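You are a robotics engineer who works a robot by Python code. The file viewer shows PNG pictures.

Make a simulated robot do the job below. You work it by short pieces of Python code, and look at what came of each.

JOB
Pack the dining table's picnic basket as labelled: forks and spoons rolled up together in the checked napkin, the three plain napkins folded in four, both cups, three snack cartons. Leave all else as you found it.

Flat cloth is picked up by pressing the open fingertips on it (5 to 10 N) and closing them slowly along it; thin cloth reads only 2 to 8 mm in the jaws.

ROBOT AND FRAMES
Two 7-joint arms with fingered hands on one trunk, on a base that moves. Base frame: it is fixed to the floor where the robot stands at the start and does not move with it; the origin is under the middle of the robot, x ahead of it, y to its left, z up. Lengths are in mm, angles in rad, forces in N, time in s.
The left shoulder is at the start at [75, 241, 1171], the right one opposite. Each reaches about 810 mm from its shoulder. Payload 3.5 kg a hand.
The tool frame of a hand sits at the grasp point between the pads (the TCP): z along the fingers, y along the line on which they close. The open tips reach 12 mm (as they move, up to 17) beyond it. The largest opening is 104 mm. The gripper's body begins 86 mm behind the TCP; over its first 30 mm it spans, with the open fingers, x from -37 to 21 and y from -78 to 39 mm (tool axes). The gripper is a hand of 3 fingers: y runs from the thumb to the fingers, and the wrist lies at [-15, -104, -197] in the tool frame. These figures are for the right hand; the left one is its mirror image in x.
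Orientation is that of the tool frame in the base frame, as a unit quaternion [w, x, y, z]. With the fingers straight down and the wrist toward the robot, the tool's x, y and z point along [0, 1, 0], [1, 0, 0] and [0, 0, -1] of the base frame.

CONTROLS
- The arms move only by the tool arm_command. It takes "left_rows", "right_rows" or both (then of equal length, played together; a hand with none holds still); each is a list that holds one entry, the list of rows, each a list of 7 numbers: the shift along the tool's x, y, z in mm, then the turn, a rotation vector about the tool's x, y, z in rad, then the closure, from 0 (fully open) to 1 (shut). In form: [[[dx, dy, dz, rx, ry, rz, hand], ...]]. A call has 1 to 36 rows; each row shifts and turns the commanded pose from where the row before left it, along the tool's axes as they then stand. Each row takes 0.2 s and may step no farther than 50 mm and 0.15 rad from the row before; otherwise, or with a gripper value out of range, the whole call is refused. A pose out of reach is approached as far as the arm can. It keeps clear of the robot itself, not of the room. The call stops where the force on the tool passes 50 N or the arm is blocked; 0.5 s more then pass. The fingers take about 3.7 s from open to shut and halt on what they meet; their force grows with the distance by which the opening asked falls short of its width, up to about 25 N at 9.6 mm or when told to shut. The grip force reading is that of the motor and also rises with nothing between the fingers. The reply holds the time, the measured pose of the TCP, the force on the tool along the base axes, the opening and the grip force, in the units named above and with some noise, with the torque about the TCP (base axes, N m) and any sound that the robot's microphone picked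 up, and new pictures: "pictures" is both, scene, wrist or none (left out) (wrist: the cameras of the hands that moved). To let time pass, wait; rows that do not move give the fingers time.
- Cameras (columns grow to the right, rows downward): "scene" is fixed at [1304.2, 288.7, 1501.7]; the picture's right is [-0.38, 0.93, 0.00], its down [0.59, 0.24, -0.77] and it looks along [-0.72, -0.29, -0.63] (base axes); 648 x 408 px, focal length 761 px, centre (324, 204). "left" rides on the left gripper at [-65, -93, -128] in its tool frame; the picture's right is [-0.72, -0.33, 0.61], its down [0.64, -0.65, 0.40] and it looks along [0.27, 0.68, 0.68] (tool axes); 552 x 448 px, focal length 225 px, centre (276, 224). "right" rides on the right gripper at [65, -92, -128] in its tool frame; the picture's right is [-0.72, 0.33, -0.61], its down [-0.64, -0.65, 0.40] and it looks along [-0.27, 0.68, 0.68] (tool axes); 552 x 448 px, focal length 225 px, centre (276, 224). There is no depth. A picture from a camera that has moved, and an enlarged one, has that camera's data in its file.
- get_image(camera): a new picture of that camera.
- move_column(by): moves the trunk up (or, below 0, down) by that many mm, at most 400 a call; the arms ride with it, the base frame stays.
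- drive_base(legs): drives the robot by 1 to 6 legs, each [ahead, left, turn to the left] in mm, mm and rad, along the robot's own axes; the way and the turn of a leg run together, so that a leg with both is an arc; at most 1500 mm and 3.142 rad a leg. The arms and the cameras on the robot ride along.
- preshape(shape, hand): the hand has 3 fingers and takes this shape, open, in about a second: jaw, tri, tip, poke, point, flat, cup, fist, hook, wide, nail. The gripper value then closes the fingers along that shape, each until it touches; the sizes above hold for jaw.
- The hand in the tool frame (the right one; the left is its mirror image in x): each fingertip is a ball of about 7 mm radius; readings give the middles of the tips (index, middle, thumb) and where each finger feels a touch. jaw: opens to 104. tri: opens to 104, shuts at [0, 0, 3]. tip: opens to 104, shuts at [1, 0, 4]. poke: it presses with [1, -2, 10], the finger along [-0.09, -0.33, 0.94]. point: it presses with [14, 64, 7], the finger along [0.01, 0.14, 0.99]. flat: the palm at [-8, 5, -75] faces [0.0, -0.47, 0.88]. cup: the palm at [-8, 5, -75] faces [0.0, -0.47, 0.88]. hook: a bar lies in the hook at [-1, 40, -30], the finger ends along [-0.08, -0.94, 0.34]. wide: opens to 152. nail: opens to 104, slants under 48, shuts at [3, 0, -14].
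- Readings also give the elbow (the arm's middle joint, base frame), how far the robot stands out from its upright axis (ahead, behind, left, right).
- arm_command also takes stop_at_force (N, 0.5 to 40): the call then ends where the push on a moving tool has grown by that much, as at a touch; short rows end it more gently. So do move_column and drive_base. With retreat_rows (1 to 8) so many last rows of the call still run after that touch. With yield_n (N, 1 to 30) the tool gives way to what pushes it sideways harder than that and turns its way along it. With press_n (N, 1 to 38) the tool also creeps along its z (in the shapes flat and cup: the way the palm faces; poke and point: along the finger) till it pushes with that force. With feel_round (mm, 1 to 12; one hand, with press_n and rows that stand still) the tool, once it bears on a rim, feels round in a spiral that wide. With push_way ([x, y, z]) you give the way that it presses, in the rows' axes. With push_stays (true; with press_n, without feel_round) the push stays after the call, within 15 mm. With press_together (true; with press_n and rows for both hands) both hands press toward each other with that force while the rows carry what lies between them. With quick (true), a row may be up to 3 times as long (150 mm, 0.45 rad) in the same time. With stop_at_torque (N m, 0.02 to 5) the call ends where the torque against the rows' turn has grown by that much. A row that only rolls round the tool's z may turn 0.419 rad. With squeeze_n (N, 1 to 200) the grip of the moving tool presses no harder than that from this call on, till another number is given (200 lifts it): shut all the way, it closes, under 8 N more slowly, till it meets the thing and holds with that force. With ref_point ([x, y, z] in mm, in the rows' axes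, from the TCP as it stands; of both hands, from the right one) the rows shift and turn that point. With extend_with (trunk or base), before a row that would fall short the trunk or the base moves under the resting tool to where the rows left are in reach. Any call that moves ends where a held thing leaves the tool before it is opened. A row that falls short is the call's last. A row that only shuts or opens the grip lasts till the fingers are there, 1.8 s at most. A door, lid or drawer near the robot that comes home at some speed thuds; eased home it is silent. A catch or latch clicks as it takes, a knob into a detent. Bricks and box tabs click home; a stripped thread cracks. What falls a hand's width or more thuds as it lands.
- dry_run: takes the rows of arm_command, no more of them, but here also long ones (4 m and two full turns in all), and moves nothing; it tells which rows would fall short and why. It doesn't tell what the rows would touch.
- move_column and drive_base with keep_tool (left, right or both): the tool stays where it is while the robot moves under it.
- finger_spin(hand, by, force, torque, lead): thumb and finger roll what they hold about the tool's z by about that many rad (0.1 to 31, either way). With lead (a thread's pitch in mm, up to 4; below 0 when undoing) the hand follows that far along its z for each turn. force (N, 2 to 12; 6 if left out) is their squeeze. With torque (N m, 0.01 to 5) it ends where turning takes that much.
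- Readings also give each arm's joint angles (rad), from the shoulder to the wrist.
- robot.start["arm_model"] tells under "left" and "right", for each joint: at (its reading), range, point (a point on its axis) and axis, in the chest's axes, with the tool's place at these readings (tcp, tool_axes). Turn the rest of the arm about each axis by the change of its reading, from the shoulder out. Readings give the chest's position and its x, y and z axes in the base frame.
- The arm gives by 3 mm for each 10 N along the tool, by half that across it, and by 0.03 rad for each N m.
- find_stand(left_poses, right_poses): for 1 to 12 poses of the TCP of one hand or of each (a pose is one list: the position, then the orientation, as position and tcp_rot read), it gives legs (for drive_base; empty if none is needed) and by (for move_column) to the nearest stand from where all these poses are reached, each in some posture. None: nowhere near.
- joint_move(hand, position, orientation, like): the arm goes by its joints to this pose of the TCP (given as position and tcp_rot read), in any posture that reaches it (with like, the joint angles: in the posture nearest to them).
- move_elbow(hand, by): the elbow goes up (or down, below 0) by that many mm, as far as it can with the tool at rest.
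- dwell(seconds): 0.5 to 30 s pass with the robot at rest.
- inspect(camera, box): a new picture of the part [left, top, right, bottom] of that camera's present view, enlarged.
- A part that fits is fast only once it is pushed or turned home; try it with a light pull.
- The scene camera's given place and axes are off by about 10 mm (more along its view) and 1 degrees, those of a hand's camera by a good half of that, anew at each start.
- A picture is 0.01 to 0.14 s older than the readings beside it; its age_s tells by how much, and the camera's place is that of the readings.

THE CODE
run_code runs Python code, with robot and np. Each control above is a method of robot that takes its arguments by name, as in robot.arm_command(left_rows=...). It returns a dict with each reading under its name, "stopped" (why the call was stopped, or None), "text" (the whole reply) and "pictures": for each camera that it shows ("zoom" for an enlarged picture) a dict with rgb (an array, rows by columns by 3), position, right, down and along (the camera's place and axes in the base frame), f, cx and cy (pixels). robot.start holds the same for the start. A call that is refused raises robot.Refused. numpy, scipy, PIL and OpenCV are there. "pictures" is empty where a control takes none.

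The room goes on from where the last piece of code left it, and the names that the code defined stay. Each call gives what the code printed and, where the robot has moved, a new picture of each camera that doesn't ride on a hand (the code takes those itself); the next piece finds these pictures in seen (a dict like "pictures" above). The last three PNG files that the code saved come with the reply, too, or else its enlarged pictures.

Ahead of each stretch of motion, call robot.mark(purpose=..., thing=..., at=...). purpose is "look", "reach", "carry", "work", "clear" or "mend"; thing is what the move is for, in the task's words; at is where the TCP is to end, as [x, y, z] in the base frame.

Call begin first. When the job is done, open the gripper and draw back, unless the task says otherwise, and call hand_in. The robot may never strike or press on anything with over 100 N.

Request:
begin()

```text
The code runs in /workdir/runs/start0.
clock: 0.0
left_position: [459.0, 161.8, 1004.8]
left_tcp_rot: [-0.002, 0.706, 0.708, -0.001]
left_contact_force: [0.0, 0.0, 0.0]
left_ft_torque: [0.0, 0.0, 0.0]
left_opening: 103.7
left_finger_force: 0.0
left_shape: jaw
left_fingertips: [[-7.0, 58.5, 3.9], [11.3, 58.2, 4.1], [0.0, -59.2, 1.8]]
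left_joint angles: [1.506, 0.813, -1.204, 2.306, 0.949, -1.716, 1.339]
left_elbow: [299.0, 441.0, 1132.0]
right_position: [465.6, -195.4, 983.1]
right_tcp_rot: [0.0, 0.707, 0.707, 0.0]
right_contact_force: [0.0, 0.0, 0.0]
right_ft_torque: [0.0, 0.0, 0.0]
right_opening: 103.7
right_finger_force: 0.1
right_shape: jaw
right_fingertips: [[5.2, 57.5, 3.7], [-10.1, 58.7, 3.7], [0.6, -58.9, 1.2]]
right_joint angles: [1.255, 0.885, -0.995, 2.309, 0.852, -1.7, 1.173]
right_elbow: [269.0, -459.0, 1090.0]
trunk travel left (down, up): [-268.0, 486.0]
robot x, y, heading: [1.0, 3.1, 0.004]
stands out: [540.0, 240.0, 510.0, 530.0]
chest position: [55.5, 0.0, 1174.2]
chest axes: [[0.988, 0.0, -0.1543], [0.0, 1.0, 0.0], [0.1543, 0.0, 0.988]]
at 0 s; pictures: scene
```

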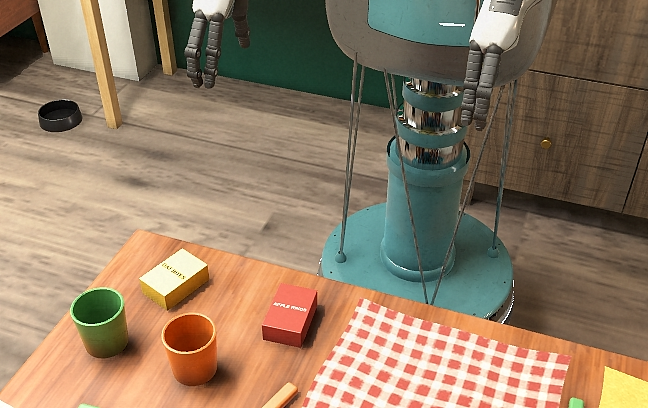

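```python
from PIL import Image
import numpy as np, json
print(robot.start.keys())
pics={}
for c in ['scene','left','right']:
    r=robot.get_image(camera=c)
    p=r['pictures'][c]; pics[c]=p
    print(c,{k:(v if k!='rgb' else v.shape) for k,v in p.items()})
    Image.fromarray(p['rgb']).resize((p['rgb'].shape[1]*2,p['rgb'].shape[0]*2),Image.LANCZOS).save(f'{c}.png')
print(json.dumps(robot.start['arm_model'],default=str))
print(robot.start['text'])
```

```text
dict_keys(['stopped', 'text', 'clock', 'left_position', 'left_tcp_rot', 'left_contact_force', 'left_ft_torque', 'left_opening', 'left_finger_force', 'left_shape', 'left_fingertips', 'left_joint angles', 'left_elbow', 'right_position', 'right_tcp_rot', 'right_contact_force', 'right_ft_torque', 'right_opening', 'right_finger_force', 'right_shape', 'right_fingertips', 'right_joint angles', 'right_elbow', 'trunk travel left (down, up)', 'robot x, y, heading', 'stands out', 'chest position', 'chest axes', 'pictures', 'arm_model'])
scene {'position': array([1304.2,  288.7, 1501.7]), 'right': array([-0.3763,  0.9265,  0.    ]), 'down': array([ 0.5858,  0.2379, -0.7748]), 'along': array([-0.7178, -0.2915, -0.6322]), 'f': 761.3, 'cx': 324.0, 'cy': 204.0, 'age_s': 0.13, 'rgb': (408, 648, 3)}
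left {'position': array([ 366.6,   95.8, 1134.8]), 'right': array([-0.3238, -0.7205, -0.6132]), 'down': array([-0.6559,  0.6381, -0.4034]), 'along': array([ 0.682 ,  0.2716, -0.6791]), 'f': 224.6, 'cx': 276.0, 'cy': 224.0, 'age_s': 0.046, 'rgb': (448, 552, 3)}
right {'position': array([ 373.4, -130.3, 1111.7]), 'right': array([ 0.3256, -0.7184,  0.6147]), 'down': array([-0.6521, -0.6414, -0.4042]), 'along': array([ 0.6846, -0.2692, -0.6773]), 'f': 224.6, 'cx': 276.0, 'cy': 224.0, 'age_s': 0.054, 'rgb': (448, 552, 3)}
{"left": {"at": [1.50692, 0.81315, -1.20445, 2.30558, 0.94928, -1.71514, 1.33867], "range": [[-1.15192, 2.96706], [-0.40143, 2.56563], [-2.56563, 2.56563], [0.03491, 2.51327], [-2.86234, 2.86234], [-2.00713, 2.00713], [-3.00197, 3.00197]], "point": [[20.0, 173.5, 0.0], [20.0, 240.5, 0.0], [82.1, 306.2, -4.0], [246.9, 441.2, -4.2], [280.3, 358.5, 24.3], [291.6, 176.2, 74.0], [331.0, 176.4, 35.6]], "axis": [[0.0, -1.0, 0.0], [0.0639, 0.0, 0.998], [-0.6858, -0.7265, 0.0439], [0.2001, -0.2461, -0.9484], [-0.0595, 0.9631, -0.2625], [-0.6786, -0.2319, -0.6969], [-0.7159, -0.0033, 0.6982]], "slides": [false, false, false, false, false, false, false], "tcp": [424.8, 161.8, -105.2], "tool_axes": [[-0.0037, 1.0, 0.001], [0.9884, 0.0035, 0.1515], [0.1515, 0.0015, -0.9885]]}, "right": {"at": [1.25437, 0.88558, -0.99536, 2.30977, 0.85259, -1.69908, 1.17234], "range": [[-1.15192, 2.96706], [-0.40143, 2.56563], [-2.56563, 2.56563], [0.03491, 2.51327], [-2.86234, 2.86234], [-2.00713, 2.00713], [-3.00197, 3.00197]], "point": [[20.0, -173.5, 0.0], [20.0, -240.5, 0.0], [74.4, -310.6, -17.8], [224.0, -458.8, -50.4], [267.7, -383.5, -15.9], [301.1, -210.5, 53.3], [340.6, -210.5, 15.0]], "axis": [[0.0, -1.0, 0.0], [-0.3112, 0.0, -0.9503], [0.6015, -0.7742, -0.197], [-0.1393, -0.3444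, 0.9284], [0.1764, 0.9139, 0.3655], [0.642, -0.3883, 0.6611], [0.7174, 0.0001, -0.6967]], "slides": [false, false, false, false, false, false, false], "tcp": [434.6, -195.4, -125.5], "tool_axes": [[0.0001, 1.0, 0.0002], [0.9881, -0.0002, 0.1537], [0.1537, 0.0002, -0.9881]]}}
clock: 0.0
left_position: [459.0, 161.8, 1004.8]
left_tcp_rot: [-0.002, 0.706, 0.708, -0.001]
left_contact_force: [0.0, 0.0, 0.0]
left_ft_torque: [0.0, 0.0, 0.0]
left_opening: 103.7
left_finger_force: 0.0
left_shape: jaw
left_fingertips: [[-7.0, 58.5, 3.9], [11.3, 58.2, 4.1], [0.0, -59.2, 1.8]]
left_joint angles: [1.506, 0.813, -1.204, 2.306, 0.949, -1.716, 1.339]
left_elbow: [299.0, 441.0, 1132.0]
right_position: [465.6, -195.4, 983.1]
right_tcp_rot: [0.0, 0.707, 0.707, 0.0]
right_contact_force: [0.0, 0.0, 0.0]
right_ft_torque: [0.0, 0.0, 0.0]
right_opening: 103.7
right_finger_force: 0.1
right_shape: jaw
right_fingertips: [[5.2, 57.5, 3.7], [-10.1, 58.7, 3.7], [0.6, -58.9, 1.2]]
right_joint angles: [1.255, 0.885, -0.995, 2.309, 0.852, -1.7, 1.173]
right_elbow: [269.0, -459.0, 1090.0]
trunk travel left (down, up): [-268.0, 486.0]
robot x, y, heading: [1.0, 3.1, 0.004]
stands out: [540.0, 240.0, 510.0, 530.0]
chest position: [55.5, 0.0, 1174.2]
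chest axes: [[0.988, 0.0, -0.1543], [0.0, 1.0, 0.0], [0.1543, 0.0, 0.988]]
at 0 s; pictures: scene.png, left.png, right.png
```

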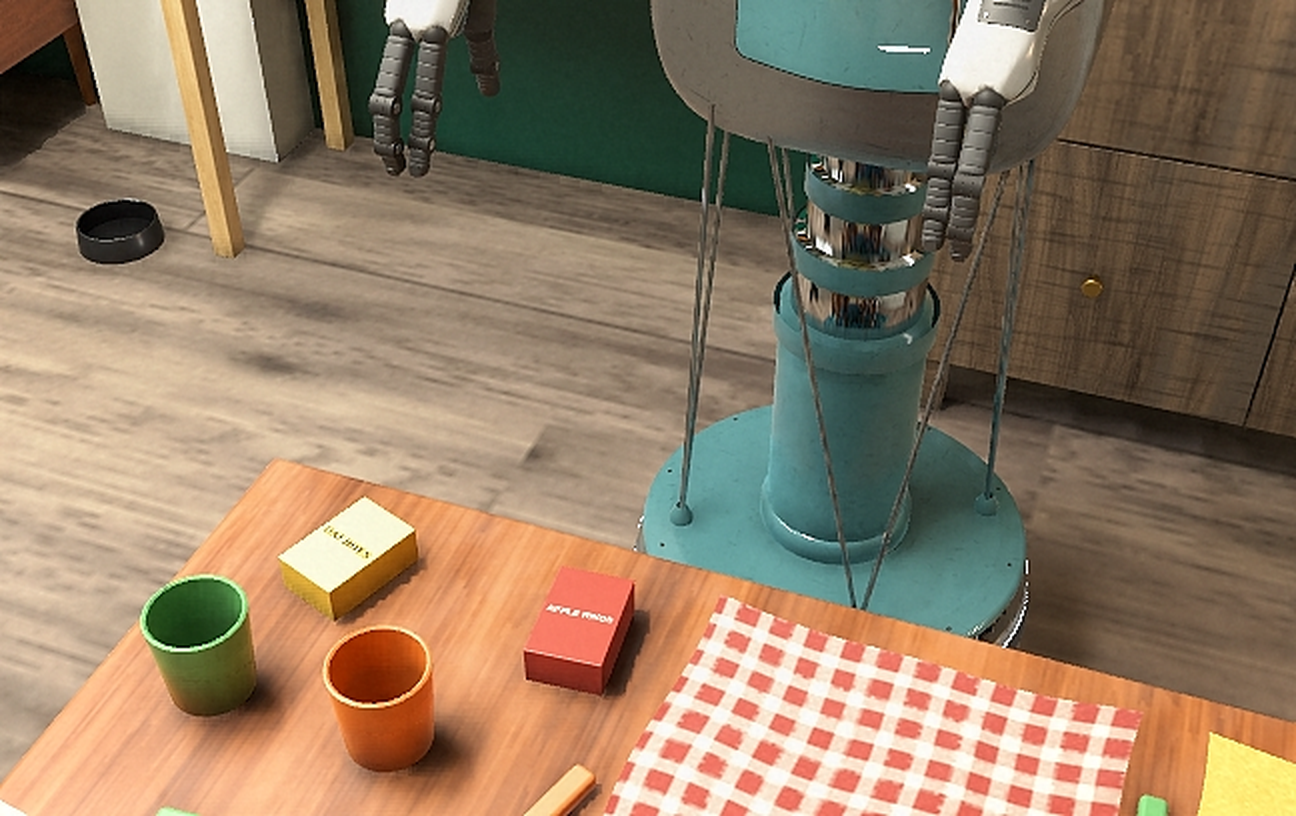

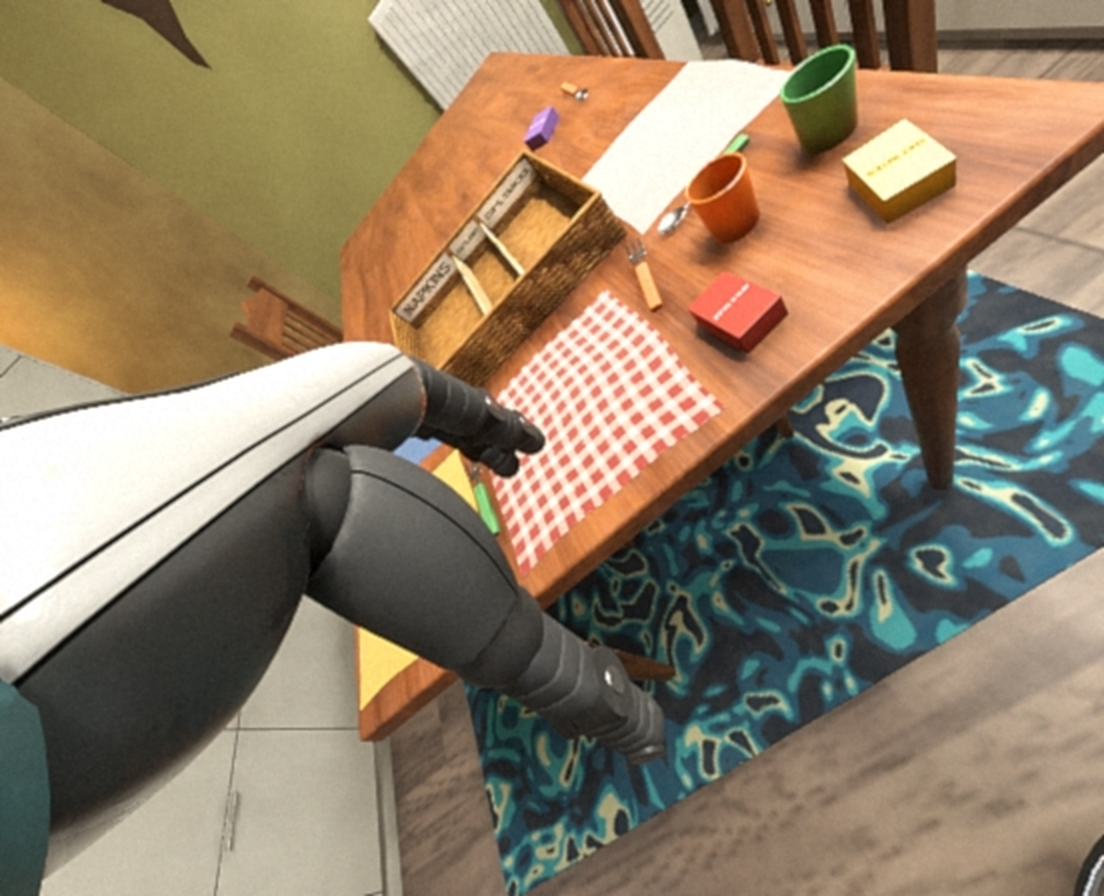

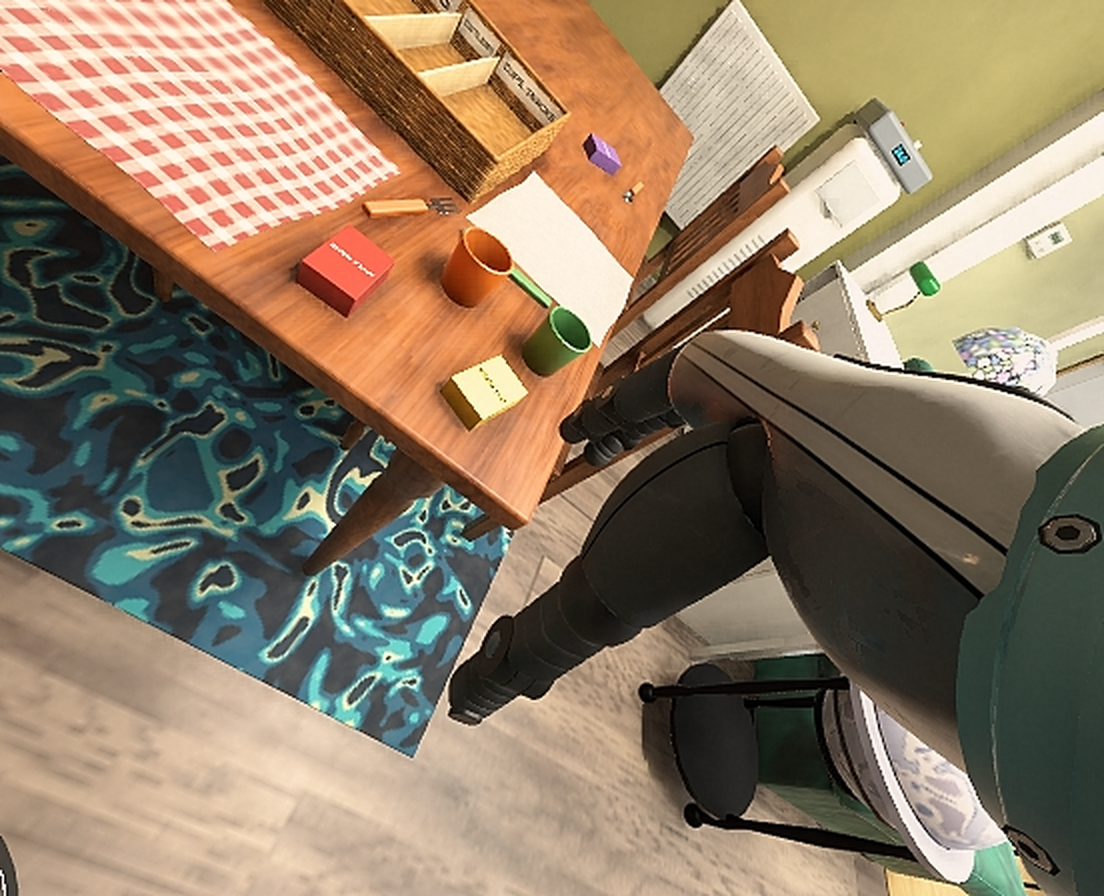

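```python
def zoom(cam,box,name=None):
    r=robot.inspect(camera=cam,box=box)
    p=r['pictures']['zoom']
    print(name,p['rgb'].shape,p['f'],p['cx'],p['cy'])
    if name: Image.fromarray(p['rgb']).save(name)
    return p
z1=zoom('left',[180,60,330,210],'z1.png')
z2=zoom('left',[240,15,400,145],'z2.png')
z3=zoom('right',[170,0,350,150],'z3.png')
```

```text
z1.png (448, 552, 3) 670.7 338.7 489.8
z2.png (448, 552, 3) 773.9 124.4 720.2
z3.png (448, 552, 3) 670.7 323.8 669.0
at 0 s; pictures: z1.png, z2.png, z3.png
```

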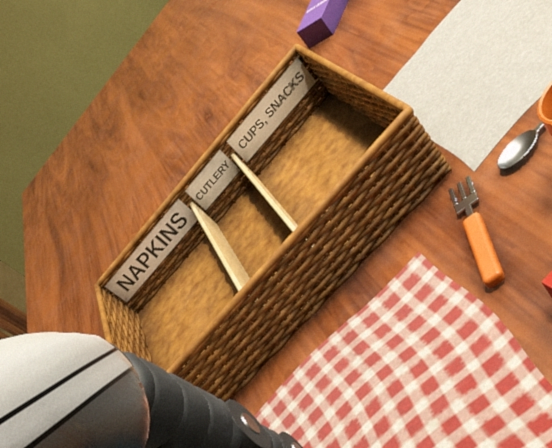

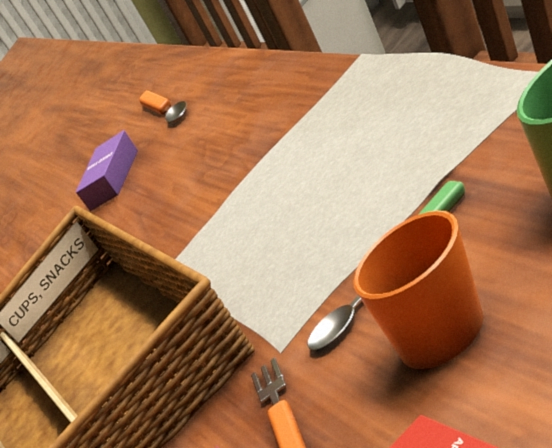

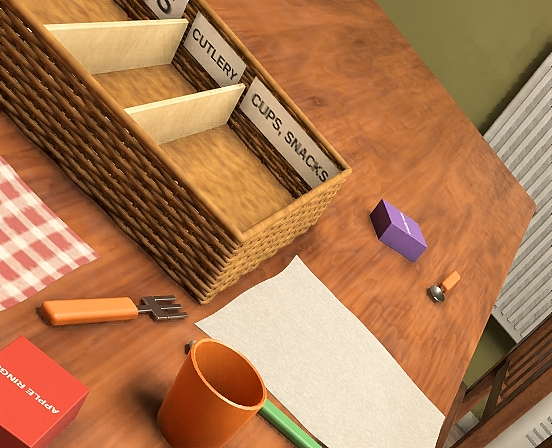

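```python
import cv2
from scipy.spatial.transform import Rotation as Rot
def ray(p,u,v):
    d=np.array(p['along'])+np.array(p['right'])*(u-p['cx'])/p['f']+np.array(p['down'])*(v-p['cy'])/p['f']
    return np.array(p['position'],float),d/np.linalg.norm(d)
def onz(p,u,v,z):
    o,d=ray(p,u,v); return o+d*(z-o[2])/d[2]
def proj(p,X):
    X=np.asarray(X,float)-np.array(p['position'])
    a=X@np.array(p['along'])
    return np.stack([p['cx']+p['f']*(X@np.array(p['right']))/a,p['cy']+p['f']*(X@np.array(p['down']))/a],-1)
def tri(obs):
    A=np.zeros((3,3));b=np.zeros(3);rs=[]
    for p,u,v in obs:
        o,d=ray(p,u,v);M=np.eye(3)-np.outer(d,d);A+=M;b+=M@o;rs.append((o,M))
    X=np.linalg.solve(A,b)
    return X.round(1),[round(float(np.linalg.norm(M@(X-o))),1) for o,M in rs]
S,L,R=pics['scene'],pics['left'],pics['right']
print('napkin near right corner',tri([(S,724/2,597/2),(L,722/2,411/2),(R,213/2,250/2)]))
print('napkin near left corner',tri([(S,1143/2,711/2),(L,524/2,573/2)]))
print('napkin far right corner',tri([(z1,421,255),(z3,99,259)]))
print('white corner',tri([(z2,281,351),(z3,195,324)]))
print('table corner',tri([(S,273/2,460/2),(R,527/2,520/2)]))
print('basket top near right',tri([(z1,411,108),(z3,241,239)]))
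print('basket top far right',tri([(z1,297,45),(z3,351,170)]))
print('basket bottom near right',tri([(z1,451,168),(z3,203,304)]))
print('table far right',tri([(z2,18,39),(z3,536,207)]))
def ortho(p,z,xr,yr,res=1.0):
    xs=np.arange(xr[1],xr[0],-res);ys=np.arange(yr[1],yr[0],-res)
    X,Y=np.meshgrid(xs,ys,indexing='ij')
    P=np.stack([X,Y,np.full_like(X,z)],-1)
    uv=proj(p,P).astype(np.float32)
    a=(P-np.array(p['position']))@np.array(p['along'])
    uv[a<=1]=-1000
    return cv2.remap(p['rgb'],uv[...,0]-0.5,uv[...,1]-0.5,cv2.INTER_CUBIC)
def grid(im,xr,yr,res,step=100):
    im=im.copy();ov=im.copy()
    for x in range(int(np.ceil(xr[0]/step))*step,int(xr[1])+1,step):
        r=int(round((xr[1]-x)/res));cv2.line(ov,(0,r),(im.shape[1],r),(0,255,255),1)
    for y in range(int(np.ceil(yr[0]/step))*step,int(yr[1])+1,step):
        c=int(round((yr[1]-y)/res));cv2.line(ov,(c,0),(c,im.shape[0]),(0,255,255),1)
    im=cv2.addWeighted(im,0.6,ov,0.4,0)
    for x in range(int(np.ceil(xr[0]/step))*step,int(xr[1])+1,step):
        r=int(round((xr[1]-x)/res));cv2.putText(im,str(x),(2,r-2),cv2.FONT_HERSHEY_SIMPLEX,0.4,(0,255,255),1)
    for y in range(int(np.ceil(yr[0]/step))*step,int(yr[1])+1,step):
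        c=int(round((yr[1]-y)/res));cv2.putText(im,str(y),(c+2,12),cv2.FONT_HERSHEY_SIMPLEX,0.4,(0,255,255),1)
    return im
```

```text
napkin near right corner (array([631.5,  70.9, 762.9]), [1.0, 4.6, 4.2])
napkin near left corner (array([623.9, 341.6, 761.7]), [0.9, 0.9])
napkin far right corner (array([908.5,  70.6, 758. ]), [3.5, 3.5])
white corner (array([934.6, -13.3, 764.5]), [2.5, 2.5])
table corner (array([ 626.7, -281.7,  763.5]), [2.4, 2.4])
basket top near right (array([959.7,  -2.6, 837.1]), [1.8, 1.8])
basket top far right (array([1289.4,    8.8,  835.6]), [3.7, 3.7])
basket bottom near right (array([966.6,  -3. , 764.3]), [3.4, 3.4])
table far right (array([2544.7, -224.7,  743.6]), [9.3, 9.3])
at 0 s; pictures: none, as the robot has not moved
```

```python
ZT=762
xr=(500,2000);yr=(-400,1100)
for n,p in (('S',S),('L',L),('R',R)):
    Image.fromarray(grid(ortho(p,ZT,xr,yr,1.5),xr,yr,1.5)).save(f'o{n}.png')
```

```text
at 0 s; pictures: oS.png, oL.png, oR.png
```

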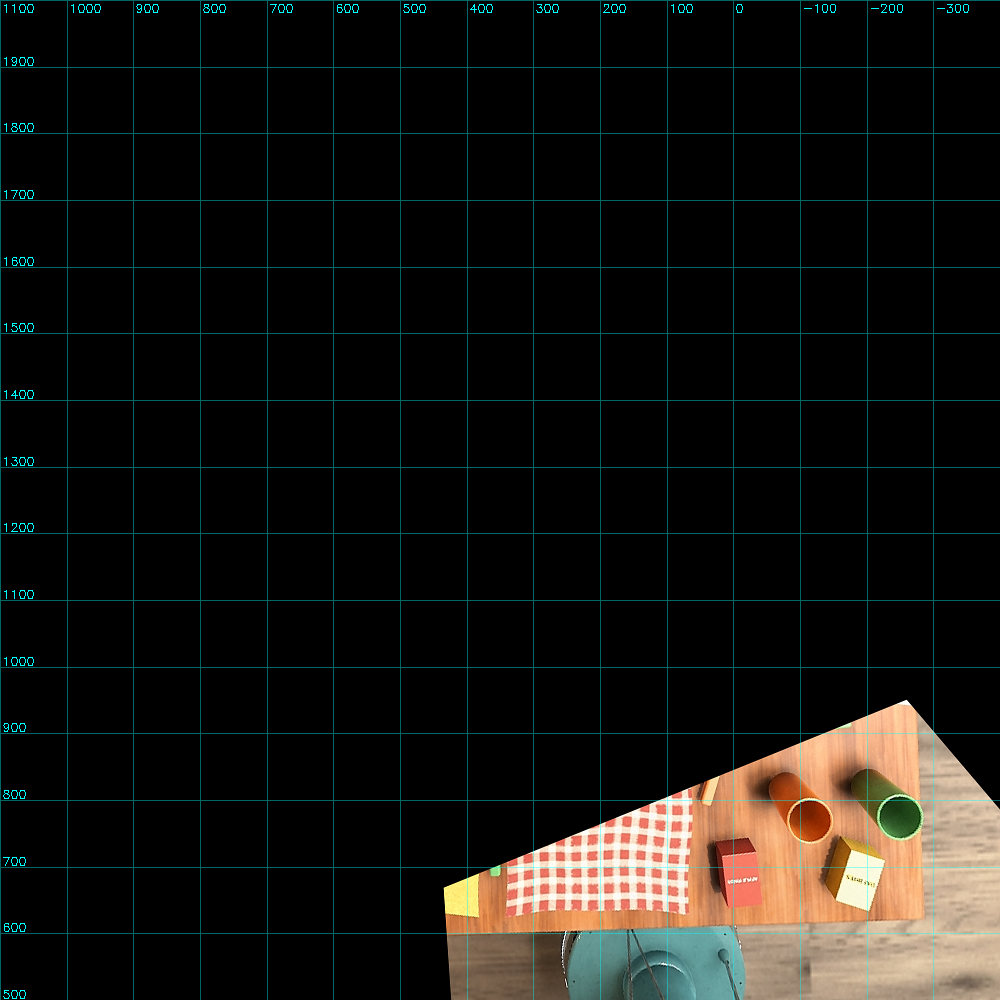

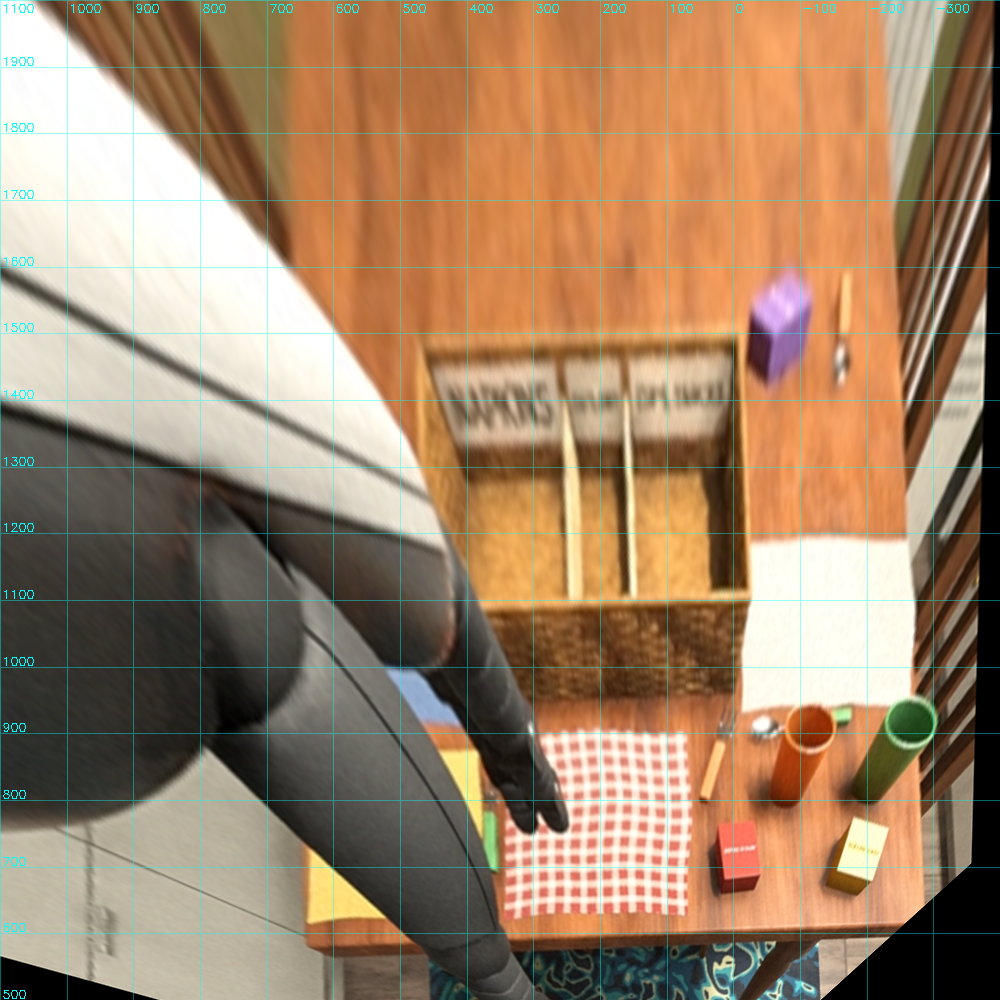

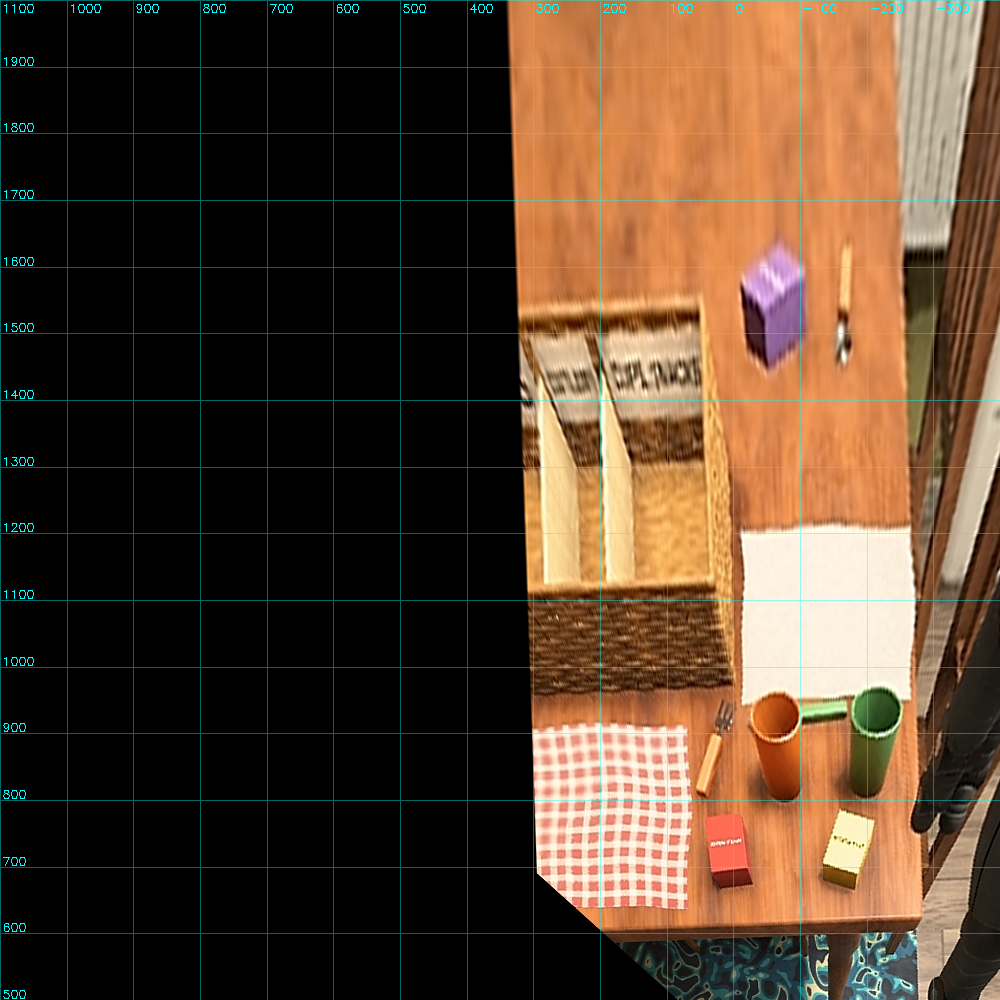

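```python
z4=zoom('right',[280,20,480,240],'z4.png')
z5=zoom('left',[170,0,552,140],'z5.png')
z6=zoom('right',[180,180,552,448],'z6.png')
```

```text
z4.png (448, 552, 3) 457.3 64.2 415.4
z5.png (448, 552, 3) 324.5 153.2 323.7
z6.png (448, 552, 3) 333.2 142.5 115.6
at 0 s; pictures: z4.png, z5.png, z6.png
```

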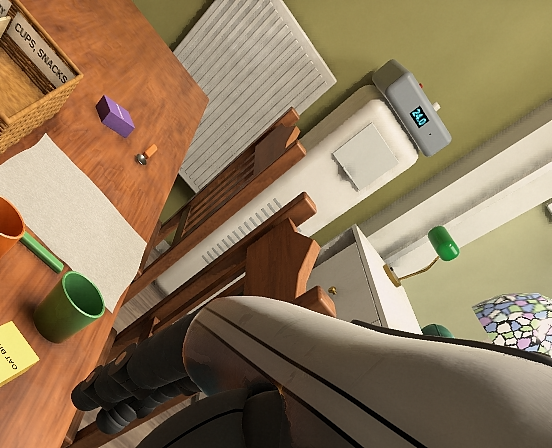

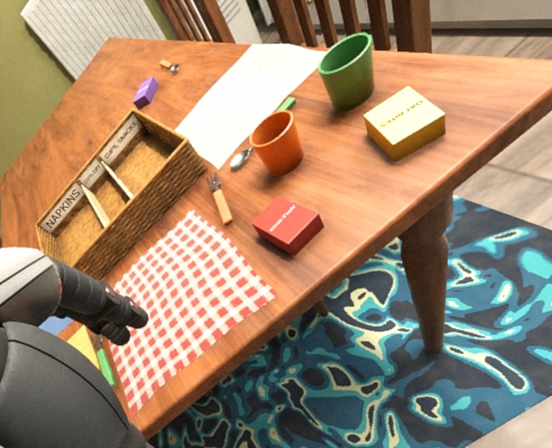

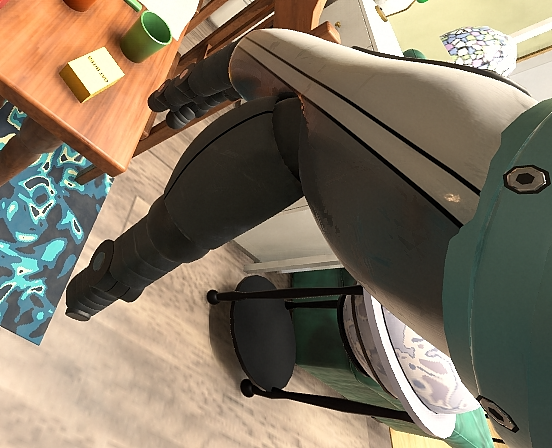

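```python
z7=zoom('left',[90,110,290,290],'z7.png')
z8=zoom('left',[0,280,300,448],'z8.png')
qd=[0,0.7071,0.7071,0]
def fs(l=None,r=None):
    kw={}
    if l: kw['left_poses']=l
    if r: kw['right_poses']=r
    try:
        o=robot.find_stand(**kw); return o['text']
    except Exception as e: return str(e)
for P in ([1470,-55,780],[1520,-165,770],[1200,-140,765],[1200,80,800],[1100,330,800],[1170,520,765],[900,200,765]):
    print(P,'R',fs(r=[P+qd]));print('   L',fs(l=[P+qd]))
```

```text
z7.png (448, 552, 3) 558.9 490.0 283.7
z8.png (448, 552, 3) 413.2 507.8 35.8
[1470, -55, 780] R legs: [[750.0, -600.0, 0.0], [0.0, 0.0, 1.571]]
by: -200.0
   L legs: [[1200.0, -675.0, 0.0]]
by: 0.0
[1520, -165, 770] R legs: [[975.0, -750.0, 0.0], [0.0, 0.0, 1.571]]
by: -200.0
   L legs: [[975.0, -750.0, 0.0]]
by: -200.0
[1200, -140, 765] R legs: [[450.0, 0.0, 0.0], [0.0, 0.0, 0.524]]
by: -100.0
   L legs: [[600.0, -450.0, 0.0]]
by: -100.0
[1200, 80, 800] R legs: [[450.0, 75.0, 0.0], [0.0, 0.0, 0.524]]
by: -100.0
   L legs: [[450.0, 0.0, 0.0], [0.0, 0.0, -0.524]]
by: -100.0
[1100, 330, 800] R legs: [[450.0, 300.0, 0.0], [0.0, 0.0, 0.262]]
by: -100.0
   L legs: [[450.0, 0.0, 0.0]]
by: -100.0
[1170, 520, 765] R legs: [[375.0, 375.0, 0.0], [0.0, 0.0, 1.047]]
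by: -100.0
   L legs: [[450.0, 300.0, 0.0], [0.0, 0.0, -0.262]]
by: -100.0
[900, 200, 765] R legs: [[225.0, 225.0, 0.0]]
by: -200.0
   L legs: [[225.0, 0.0, 0.0]]
by: -200.0
at 0 s; pictures: scene, z7.png, z8.png
```

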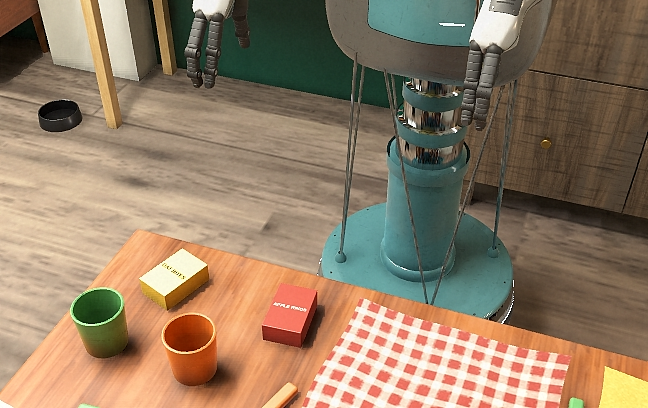

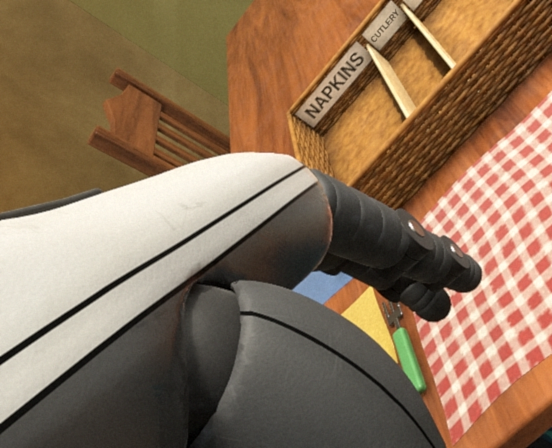

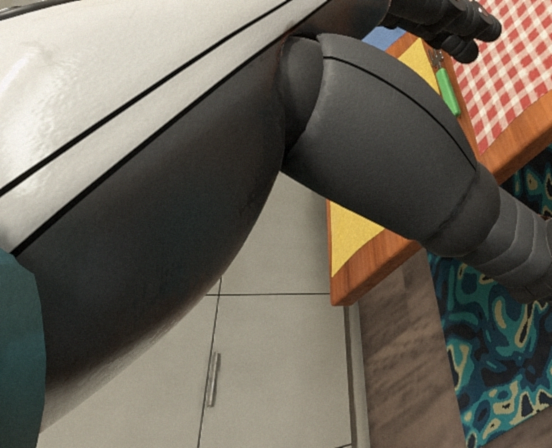

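```python
xr=(-1500,3500);yr=(-2500,2500)
for n,p in (('S',S),('L',L),('R',R)):
    Image.fromarray(grid(ortho(p,0,xr,yr,5),xr,yr,5,500)).save(f'o{n}.png')
```

```text
at 0 s; pictures: oS.png, oL.png, oR.png
```

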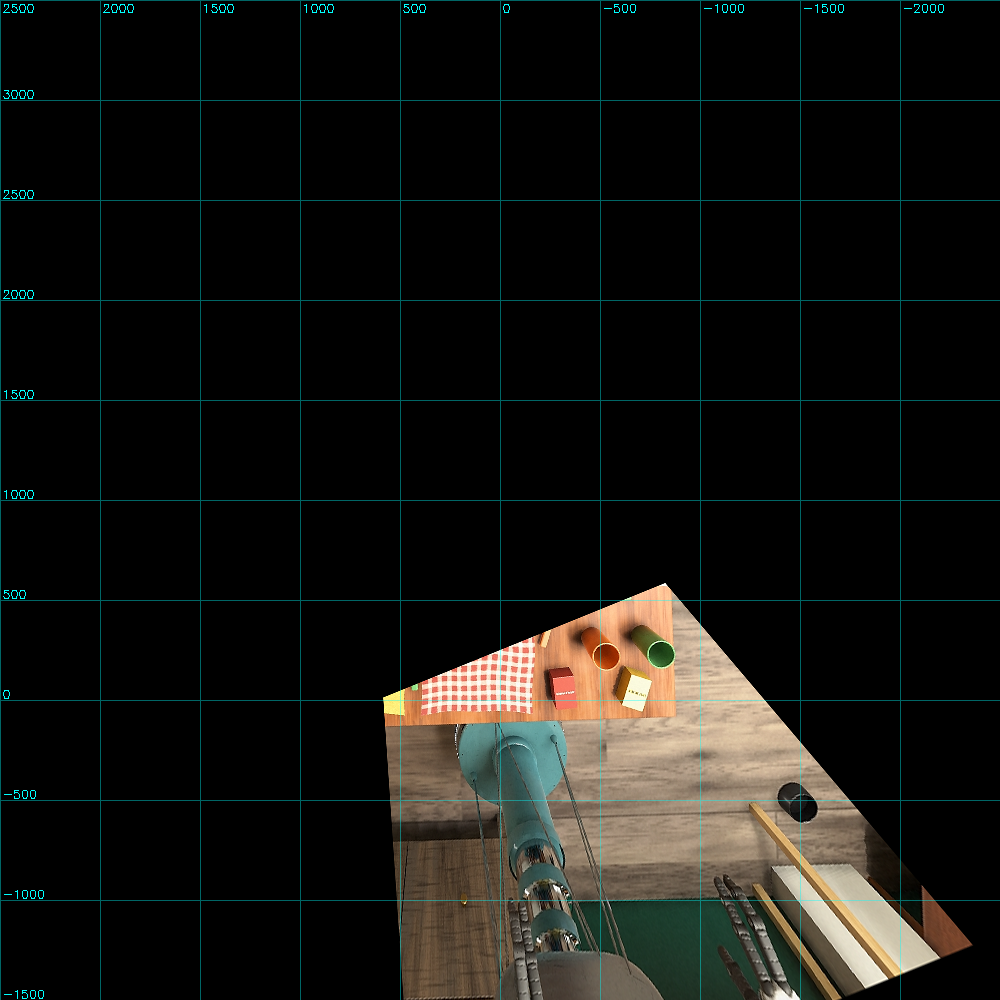

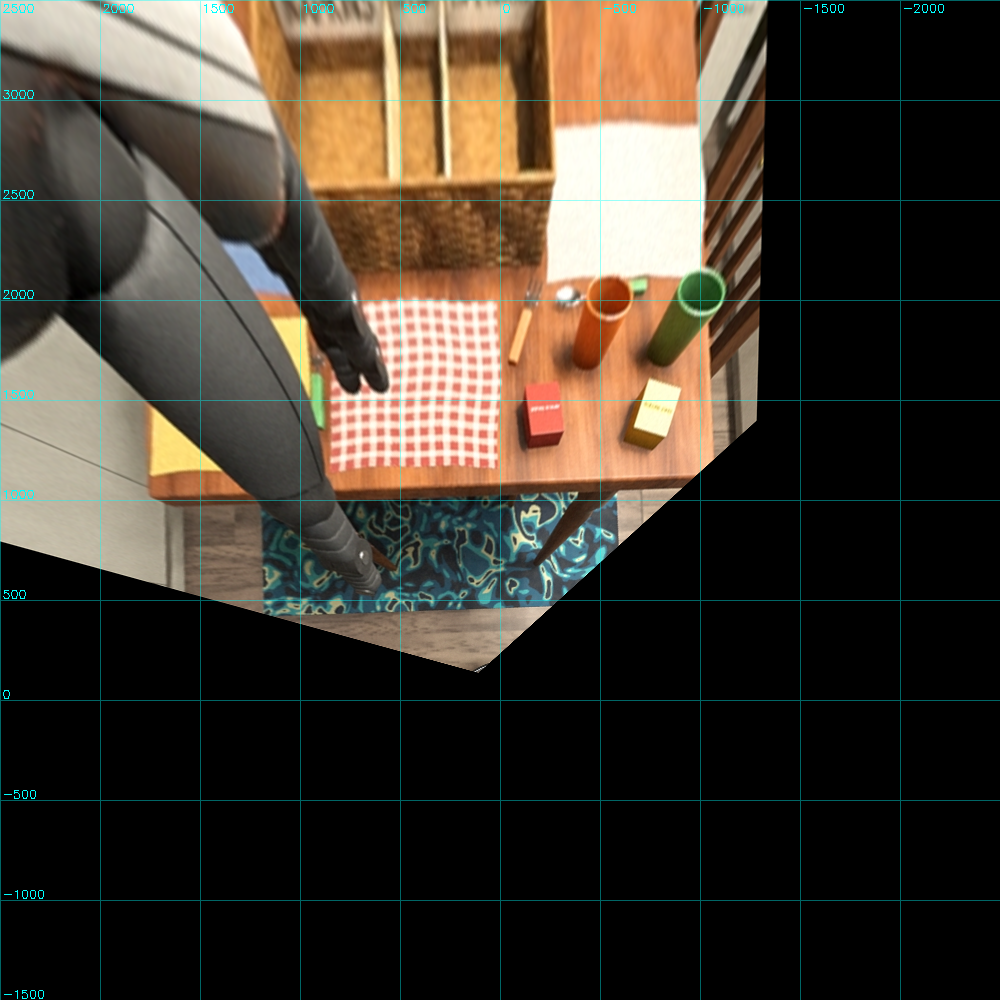

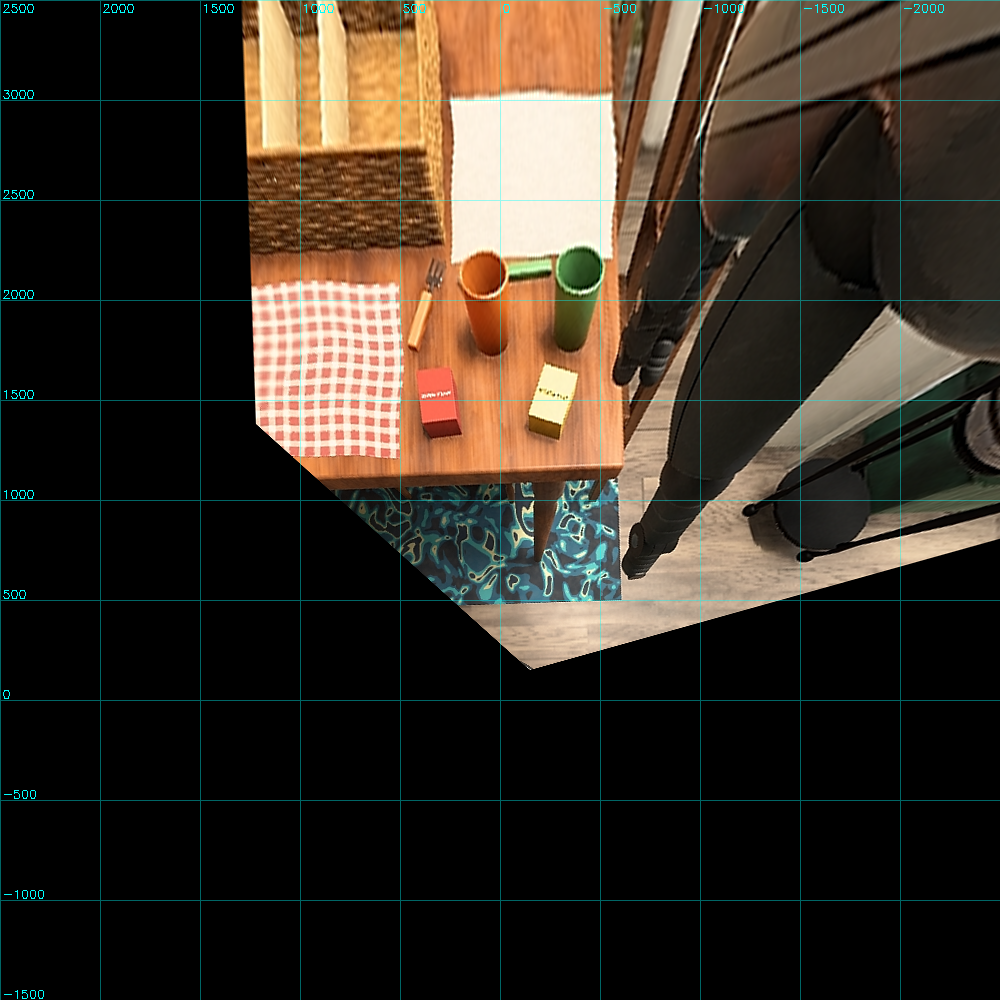

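```python
def level(p,yaw,pitch,f=450,W=1100,H=900):
    a=np.array([np.cos(yaw)*np.cos(pitch),np.sin(yaw)*np.cos(pitch),np.sin(pitch)])
    r=np.array([np.sin(yaw),-np.cos(yaw),0]);d=np.cross(a,r)
    U,V=np.meshgrid(np.arange(W)+.5,np.arange(H)+.5)
    D=a+r*((U-W/2)/f)[...,None]+d*((V-H/2)/f)[...,None]
    uv=proj(p,D*1000+p['position']).astype(np.float32)
    uv[(D@p['along'])<=0.01]=-1000
    im=cv2.remap(p['rgb'],uv[...,0]-.5,uv[...,1]-.5,cv2.INTER_CUBIC)
    return dict(rgb=im,position=p['position'],along=a,right=r,down=d,f=f,cx=W/2,cy=H/2)
lvR=level(R,-0.7,-0.4);lvL=level(L,0.3,-0.5)
Image.fromarray(lvR['rgb']).save('a.png');Image.fromarray(lvL['rgb']).save('b.png')
```

```text
at 0 s; pictures: a.png, b.png
```

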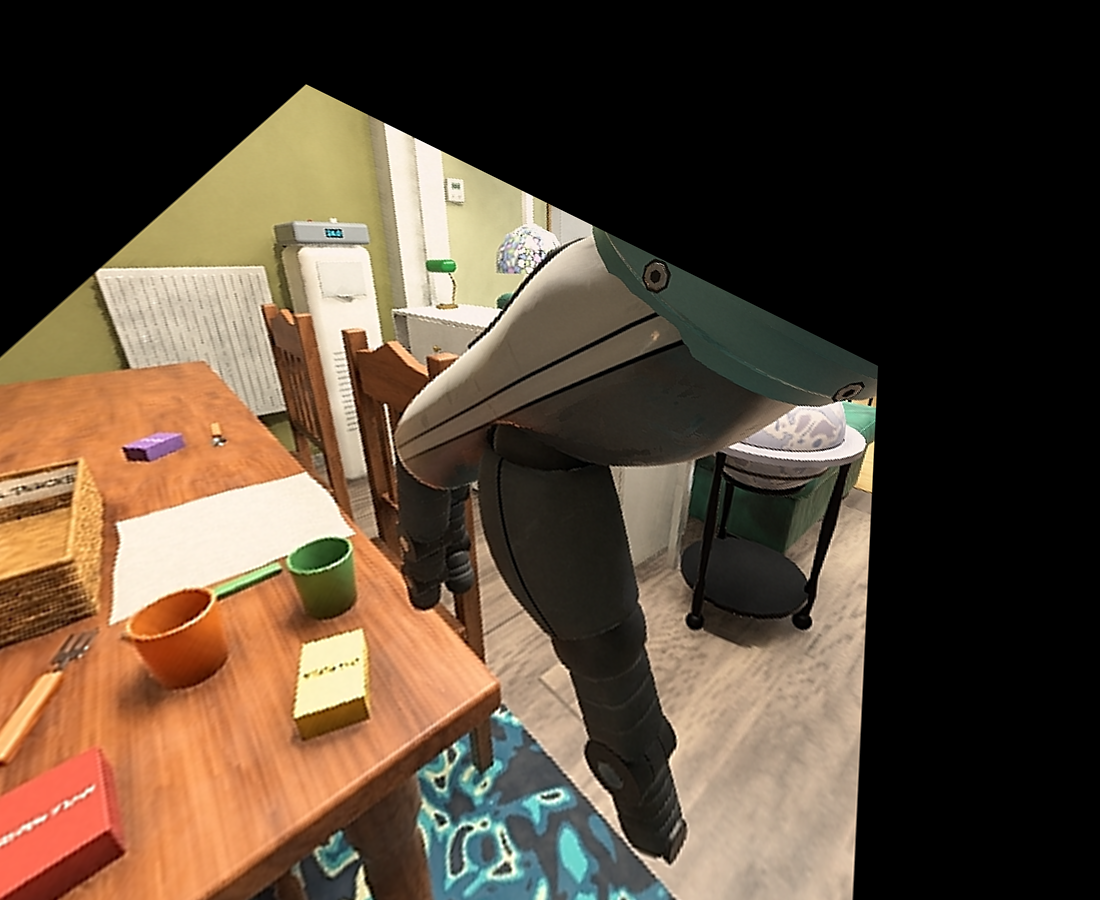

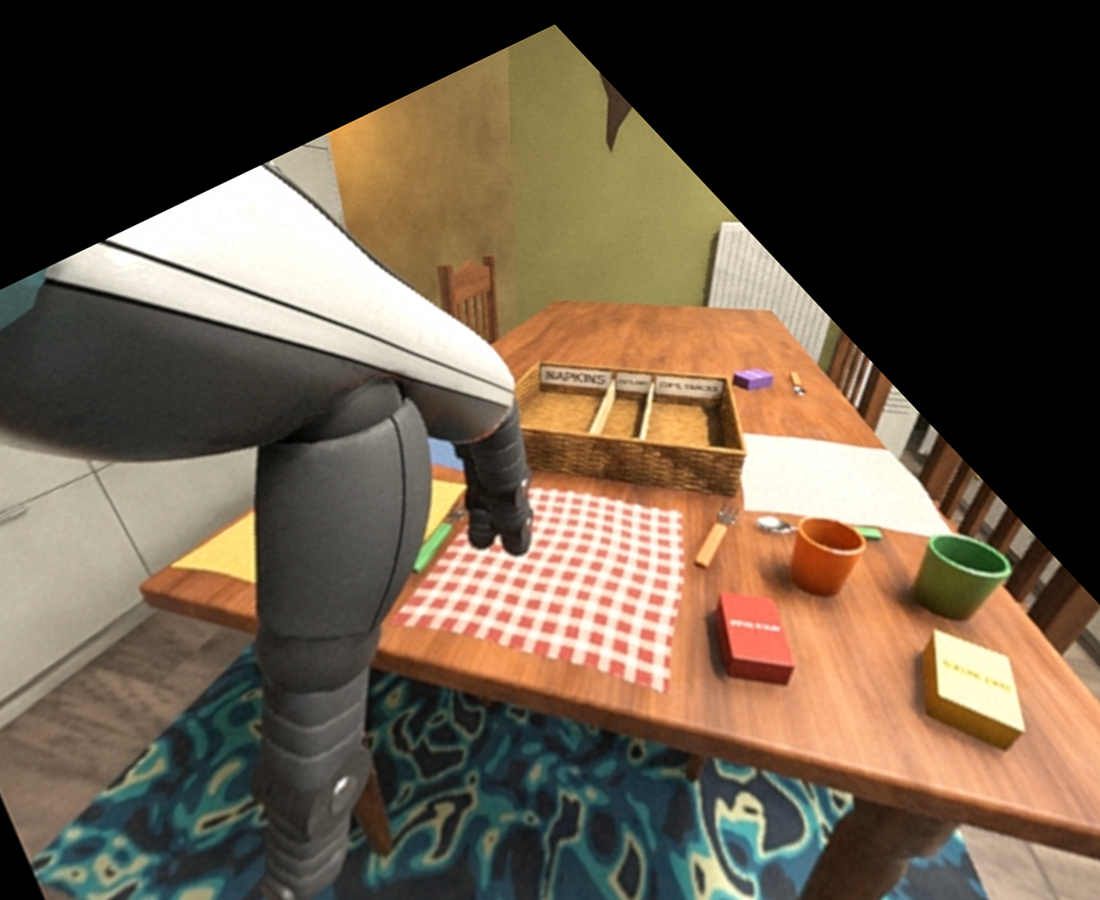

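```python
za=zoom('left',[270,0,490,60],'za.png')
zb=zoom('right',[290,60,430,200],'zb.png')
zc=zoom('right',[200,190,330,300],'zc.png')
```

```text
za.png (448, 552, 3) 563.5 15.1 562.0
zb.png (448, 552, 3) 718.6 7.2 524.8
zc.png (448, 552, 3) 914.6 320.8 138.5
at 0 s; pictures: za.png, zb.png, zc.png
```

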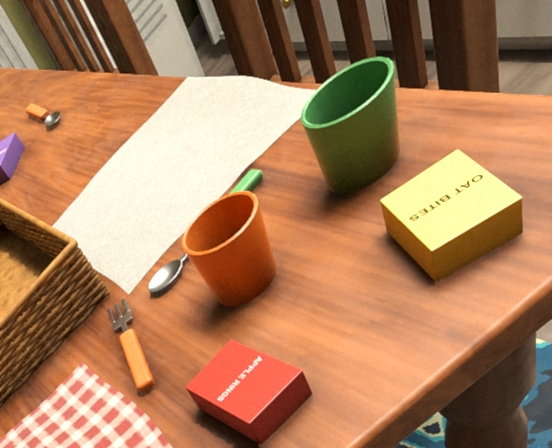

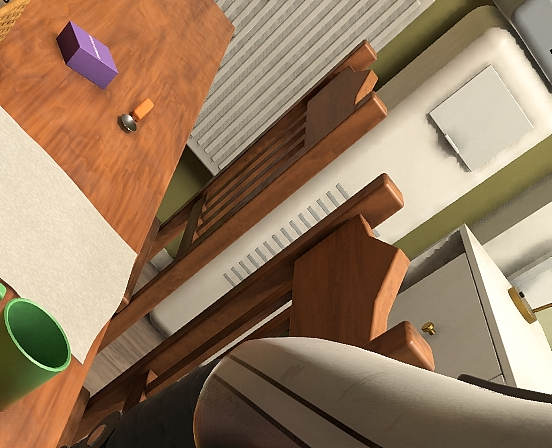

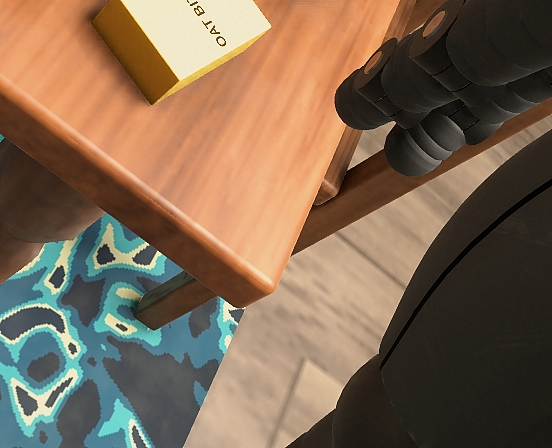

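```python
def xyint(a,b):
    o1,d1=ray(*a);o2,d2=ray(*b)
    t=np.linalg.solve(np.array([d1[:2],-d2[:2]]).T,(o2-o1)[:2])
    return (o1+t[0]*d1).round(),(o2+t[1]*d2).round()
print('foot',onz(zc,143,322,0))
print('c1 near',xyint((za,465,50),(zb,420,338)))
print('c1 far',xyint((za,245,35),(zb,395,190)))
print('c2 near',xyint((za,125,40),(zb,380,103)))
print('c2 far',xyint((za,50,35),(zb,372,50)))
print('purple',tri([(z2,124,131),(z3,426,246)]),tri([(z2,76,190),(z3,370,215)]))
print('spoon bowl',tri([(z2,177,113),(z3,436,294)]),'handle',tri([(z2,153,100),(z3,452,280)]))
print('cup green rim',tri([(S,195/2,612/2),(za,348,92)]),'orange',tri([(S,378/2,665/2),(za,221,222),(z3,228,375)]))
AM=robot.start['arm_model']
def fk(hand,q,pts=False):
    m=AM[hand];T=np.eye(4);P=[]
    for i in range(7):
        a=np.array(m['axis'][i]);a/=np.linalg.norm(a);p=np.array(m['point'][i])
        P.append(T[:3,:3]@p+T[:3,3])
        Ri=Rot.from_rotvec(a*(q[i]-m['at'][i])).as_matrix()
        Ti=np.eye(4);Ti[:3,:3]=Ri;Ti[:3,3]=p-Ri@p
        T=T@Ti
    pos=T[:3,:3]@np.array(m['tcp'])+T[:3,3];Rm=T[:3,:3]@np.array(m['tool_axes']).T
    return (pos,Rm,np.array(P)) if pts else (pos,Rm)
for h in ('left','right'):
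    P=np.array(AM[h]['point']);print(h,np.linalg.norm(np.diff(P,axis=0),axis=1).round(), np.linalg.norm(P[3]-P[1]),np.linalg.norm(P[5]-P[3]))
```

```text
foot [ 994.49305984 -457.30090209    0.        ]
c1 near (array([ 966., -423.,  663.]), array([ 966., -423.,  987.]))
c1 far (array([1364., -435.,  662.]), array([1364., -435.,  978.]))
c2 near (array([1767., -429.,  649.]), array([1767., -429.,  975.]))
c2 far (array([2154., -422.,  659.]), array([2154., -422.,  975.]))
purple (array([1473.3, -104.9,  791.4]), [4.5, 4.5]) (array([1472.5,  -20.1,  775.4]), [9.1, 9.1])
spoon bowl (array([1444.4, -159.6,  768.7]), [4.6, 4.6]) handle (array([1536.8, -165.3,  769.8]), [5.2, 5.2])
cup green rim (array([ 819.9, -203.4,  826.4]), [0.8, 0.8]) orange (array([815.6, -77.9, 828.3]), [1.1, 2.8, 3.0])
left [ 67.  90. 213.  94. 189.  55.] 302.95501316202046 279.8898533352004
right [ 67.  90. 213.  94. 189.  55.] 303.0033828194002 279.9124684611245
at 0 s; pictures: none, as the robot has not moved
```

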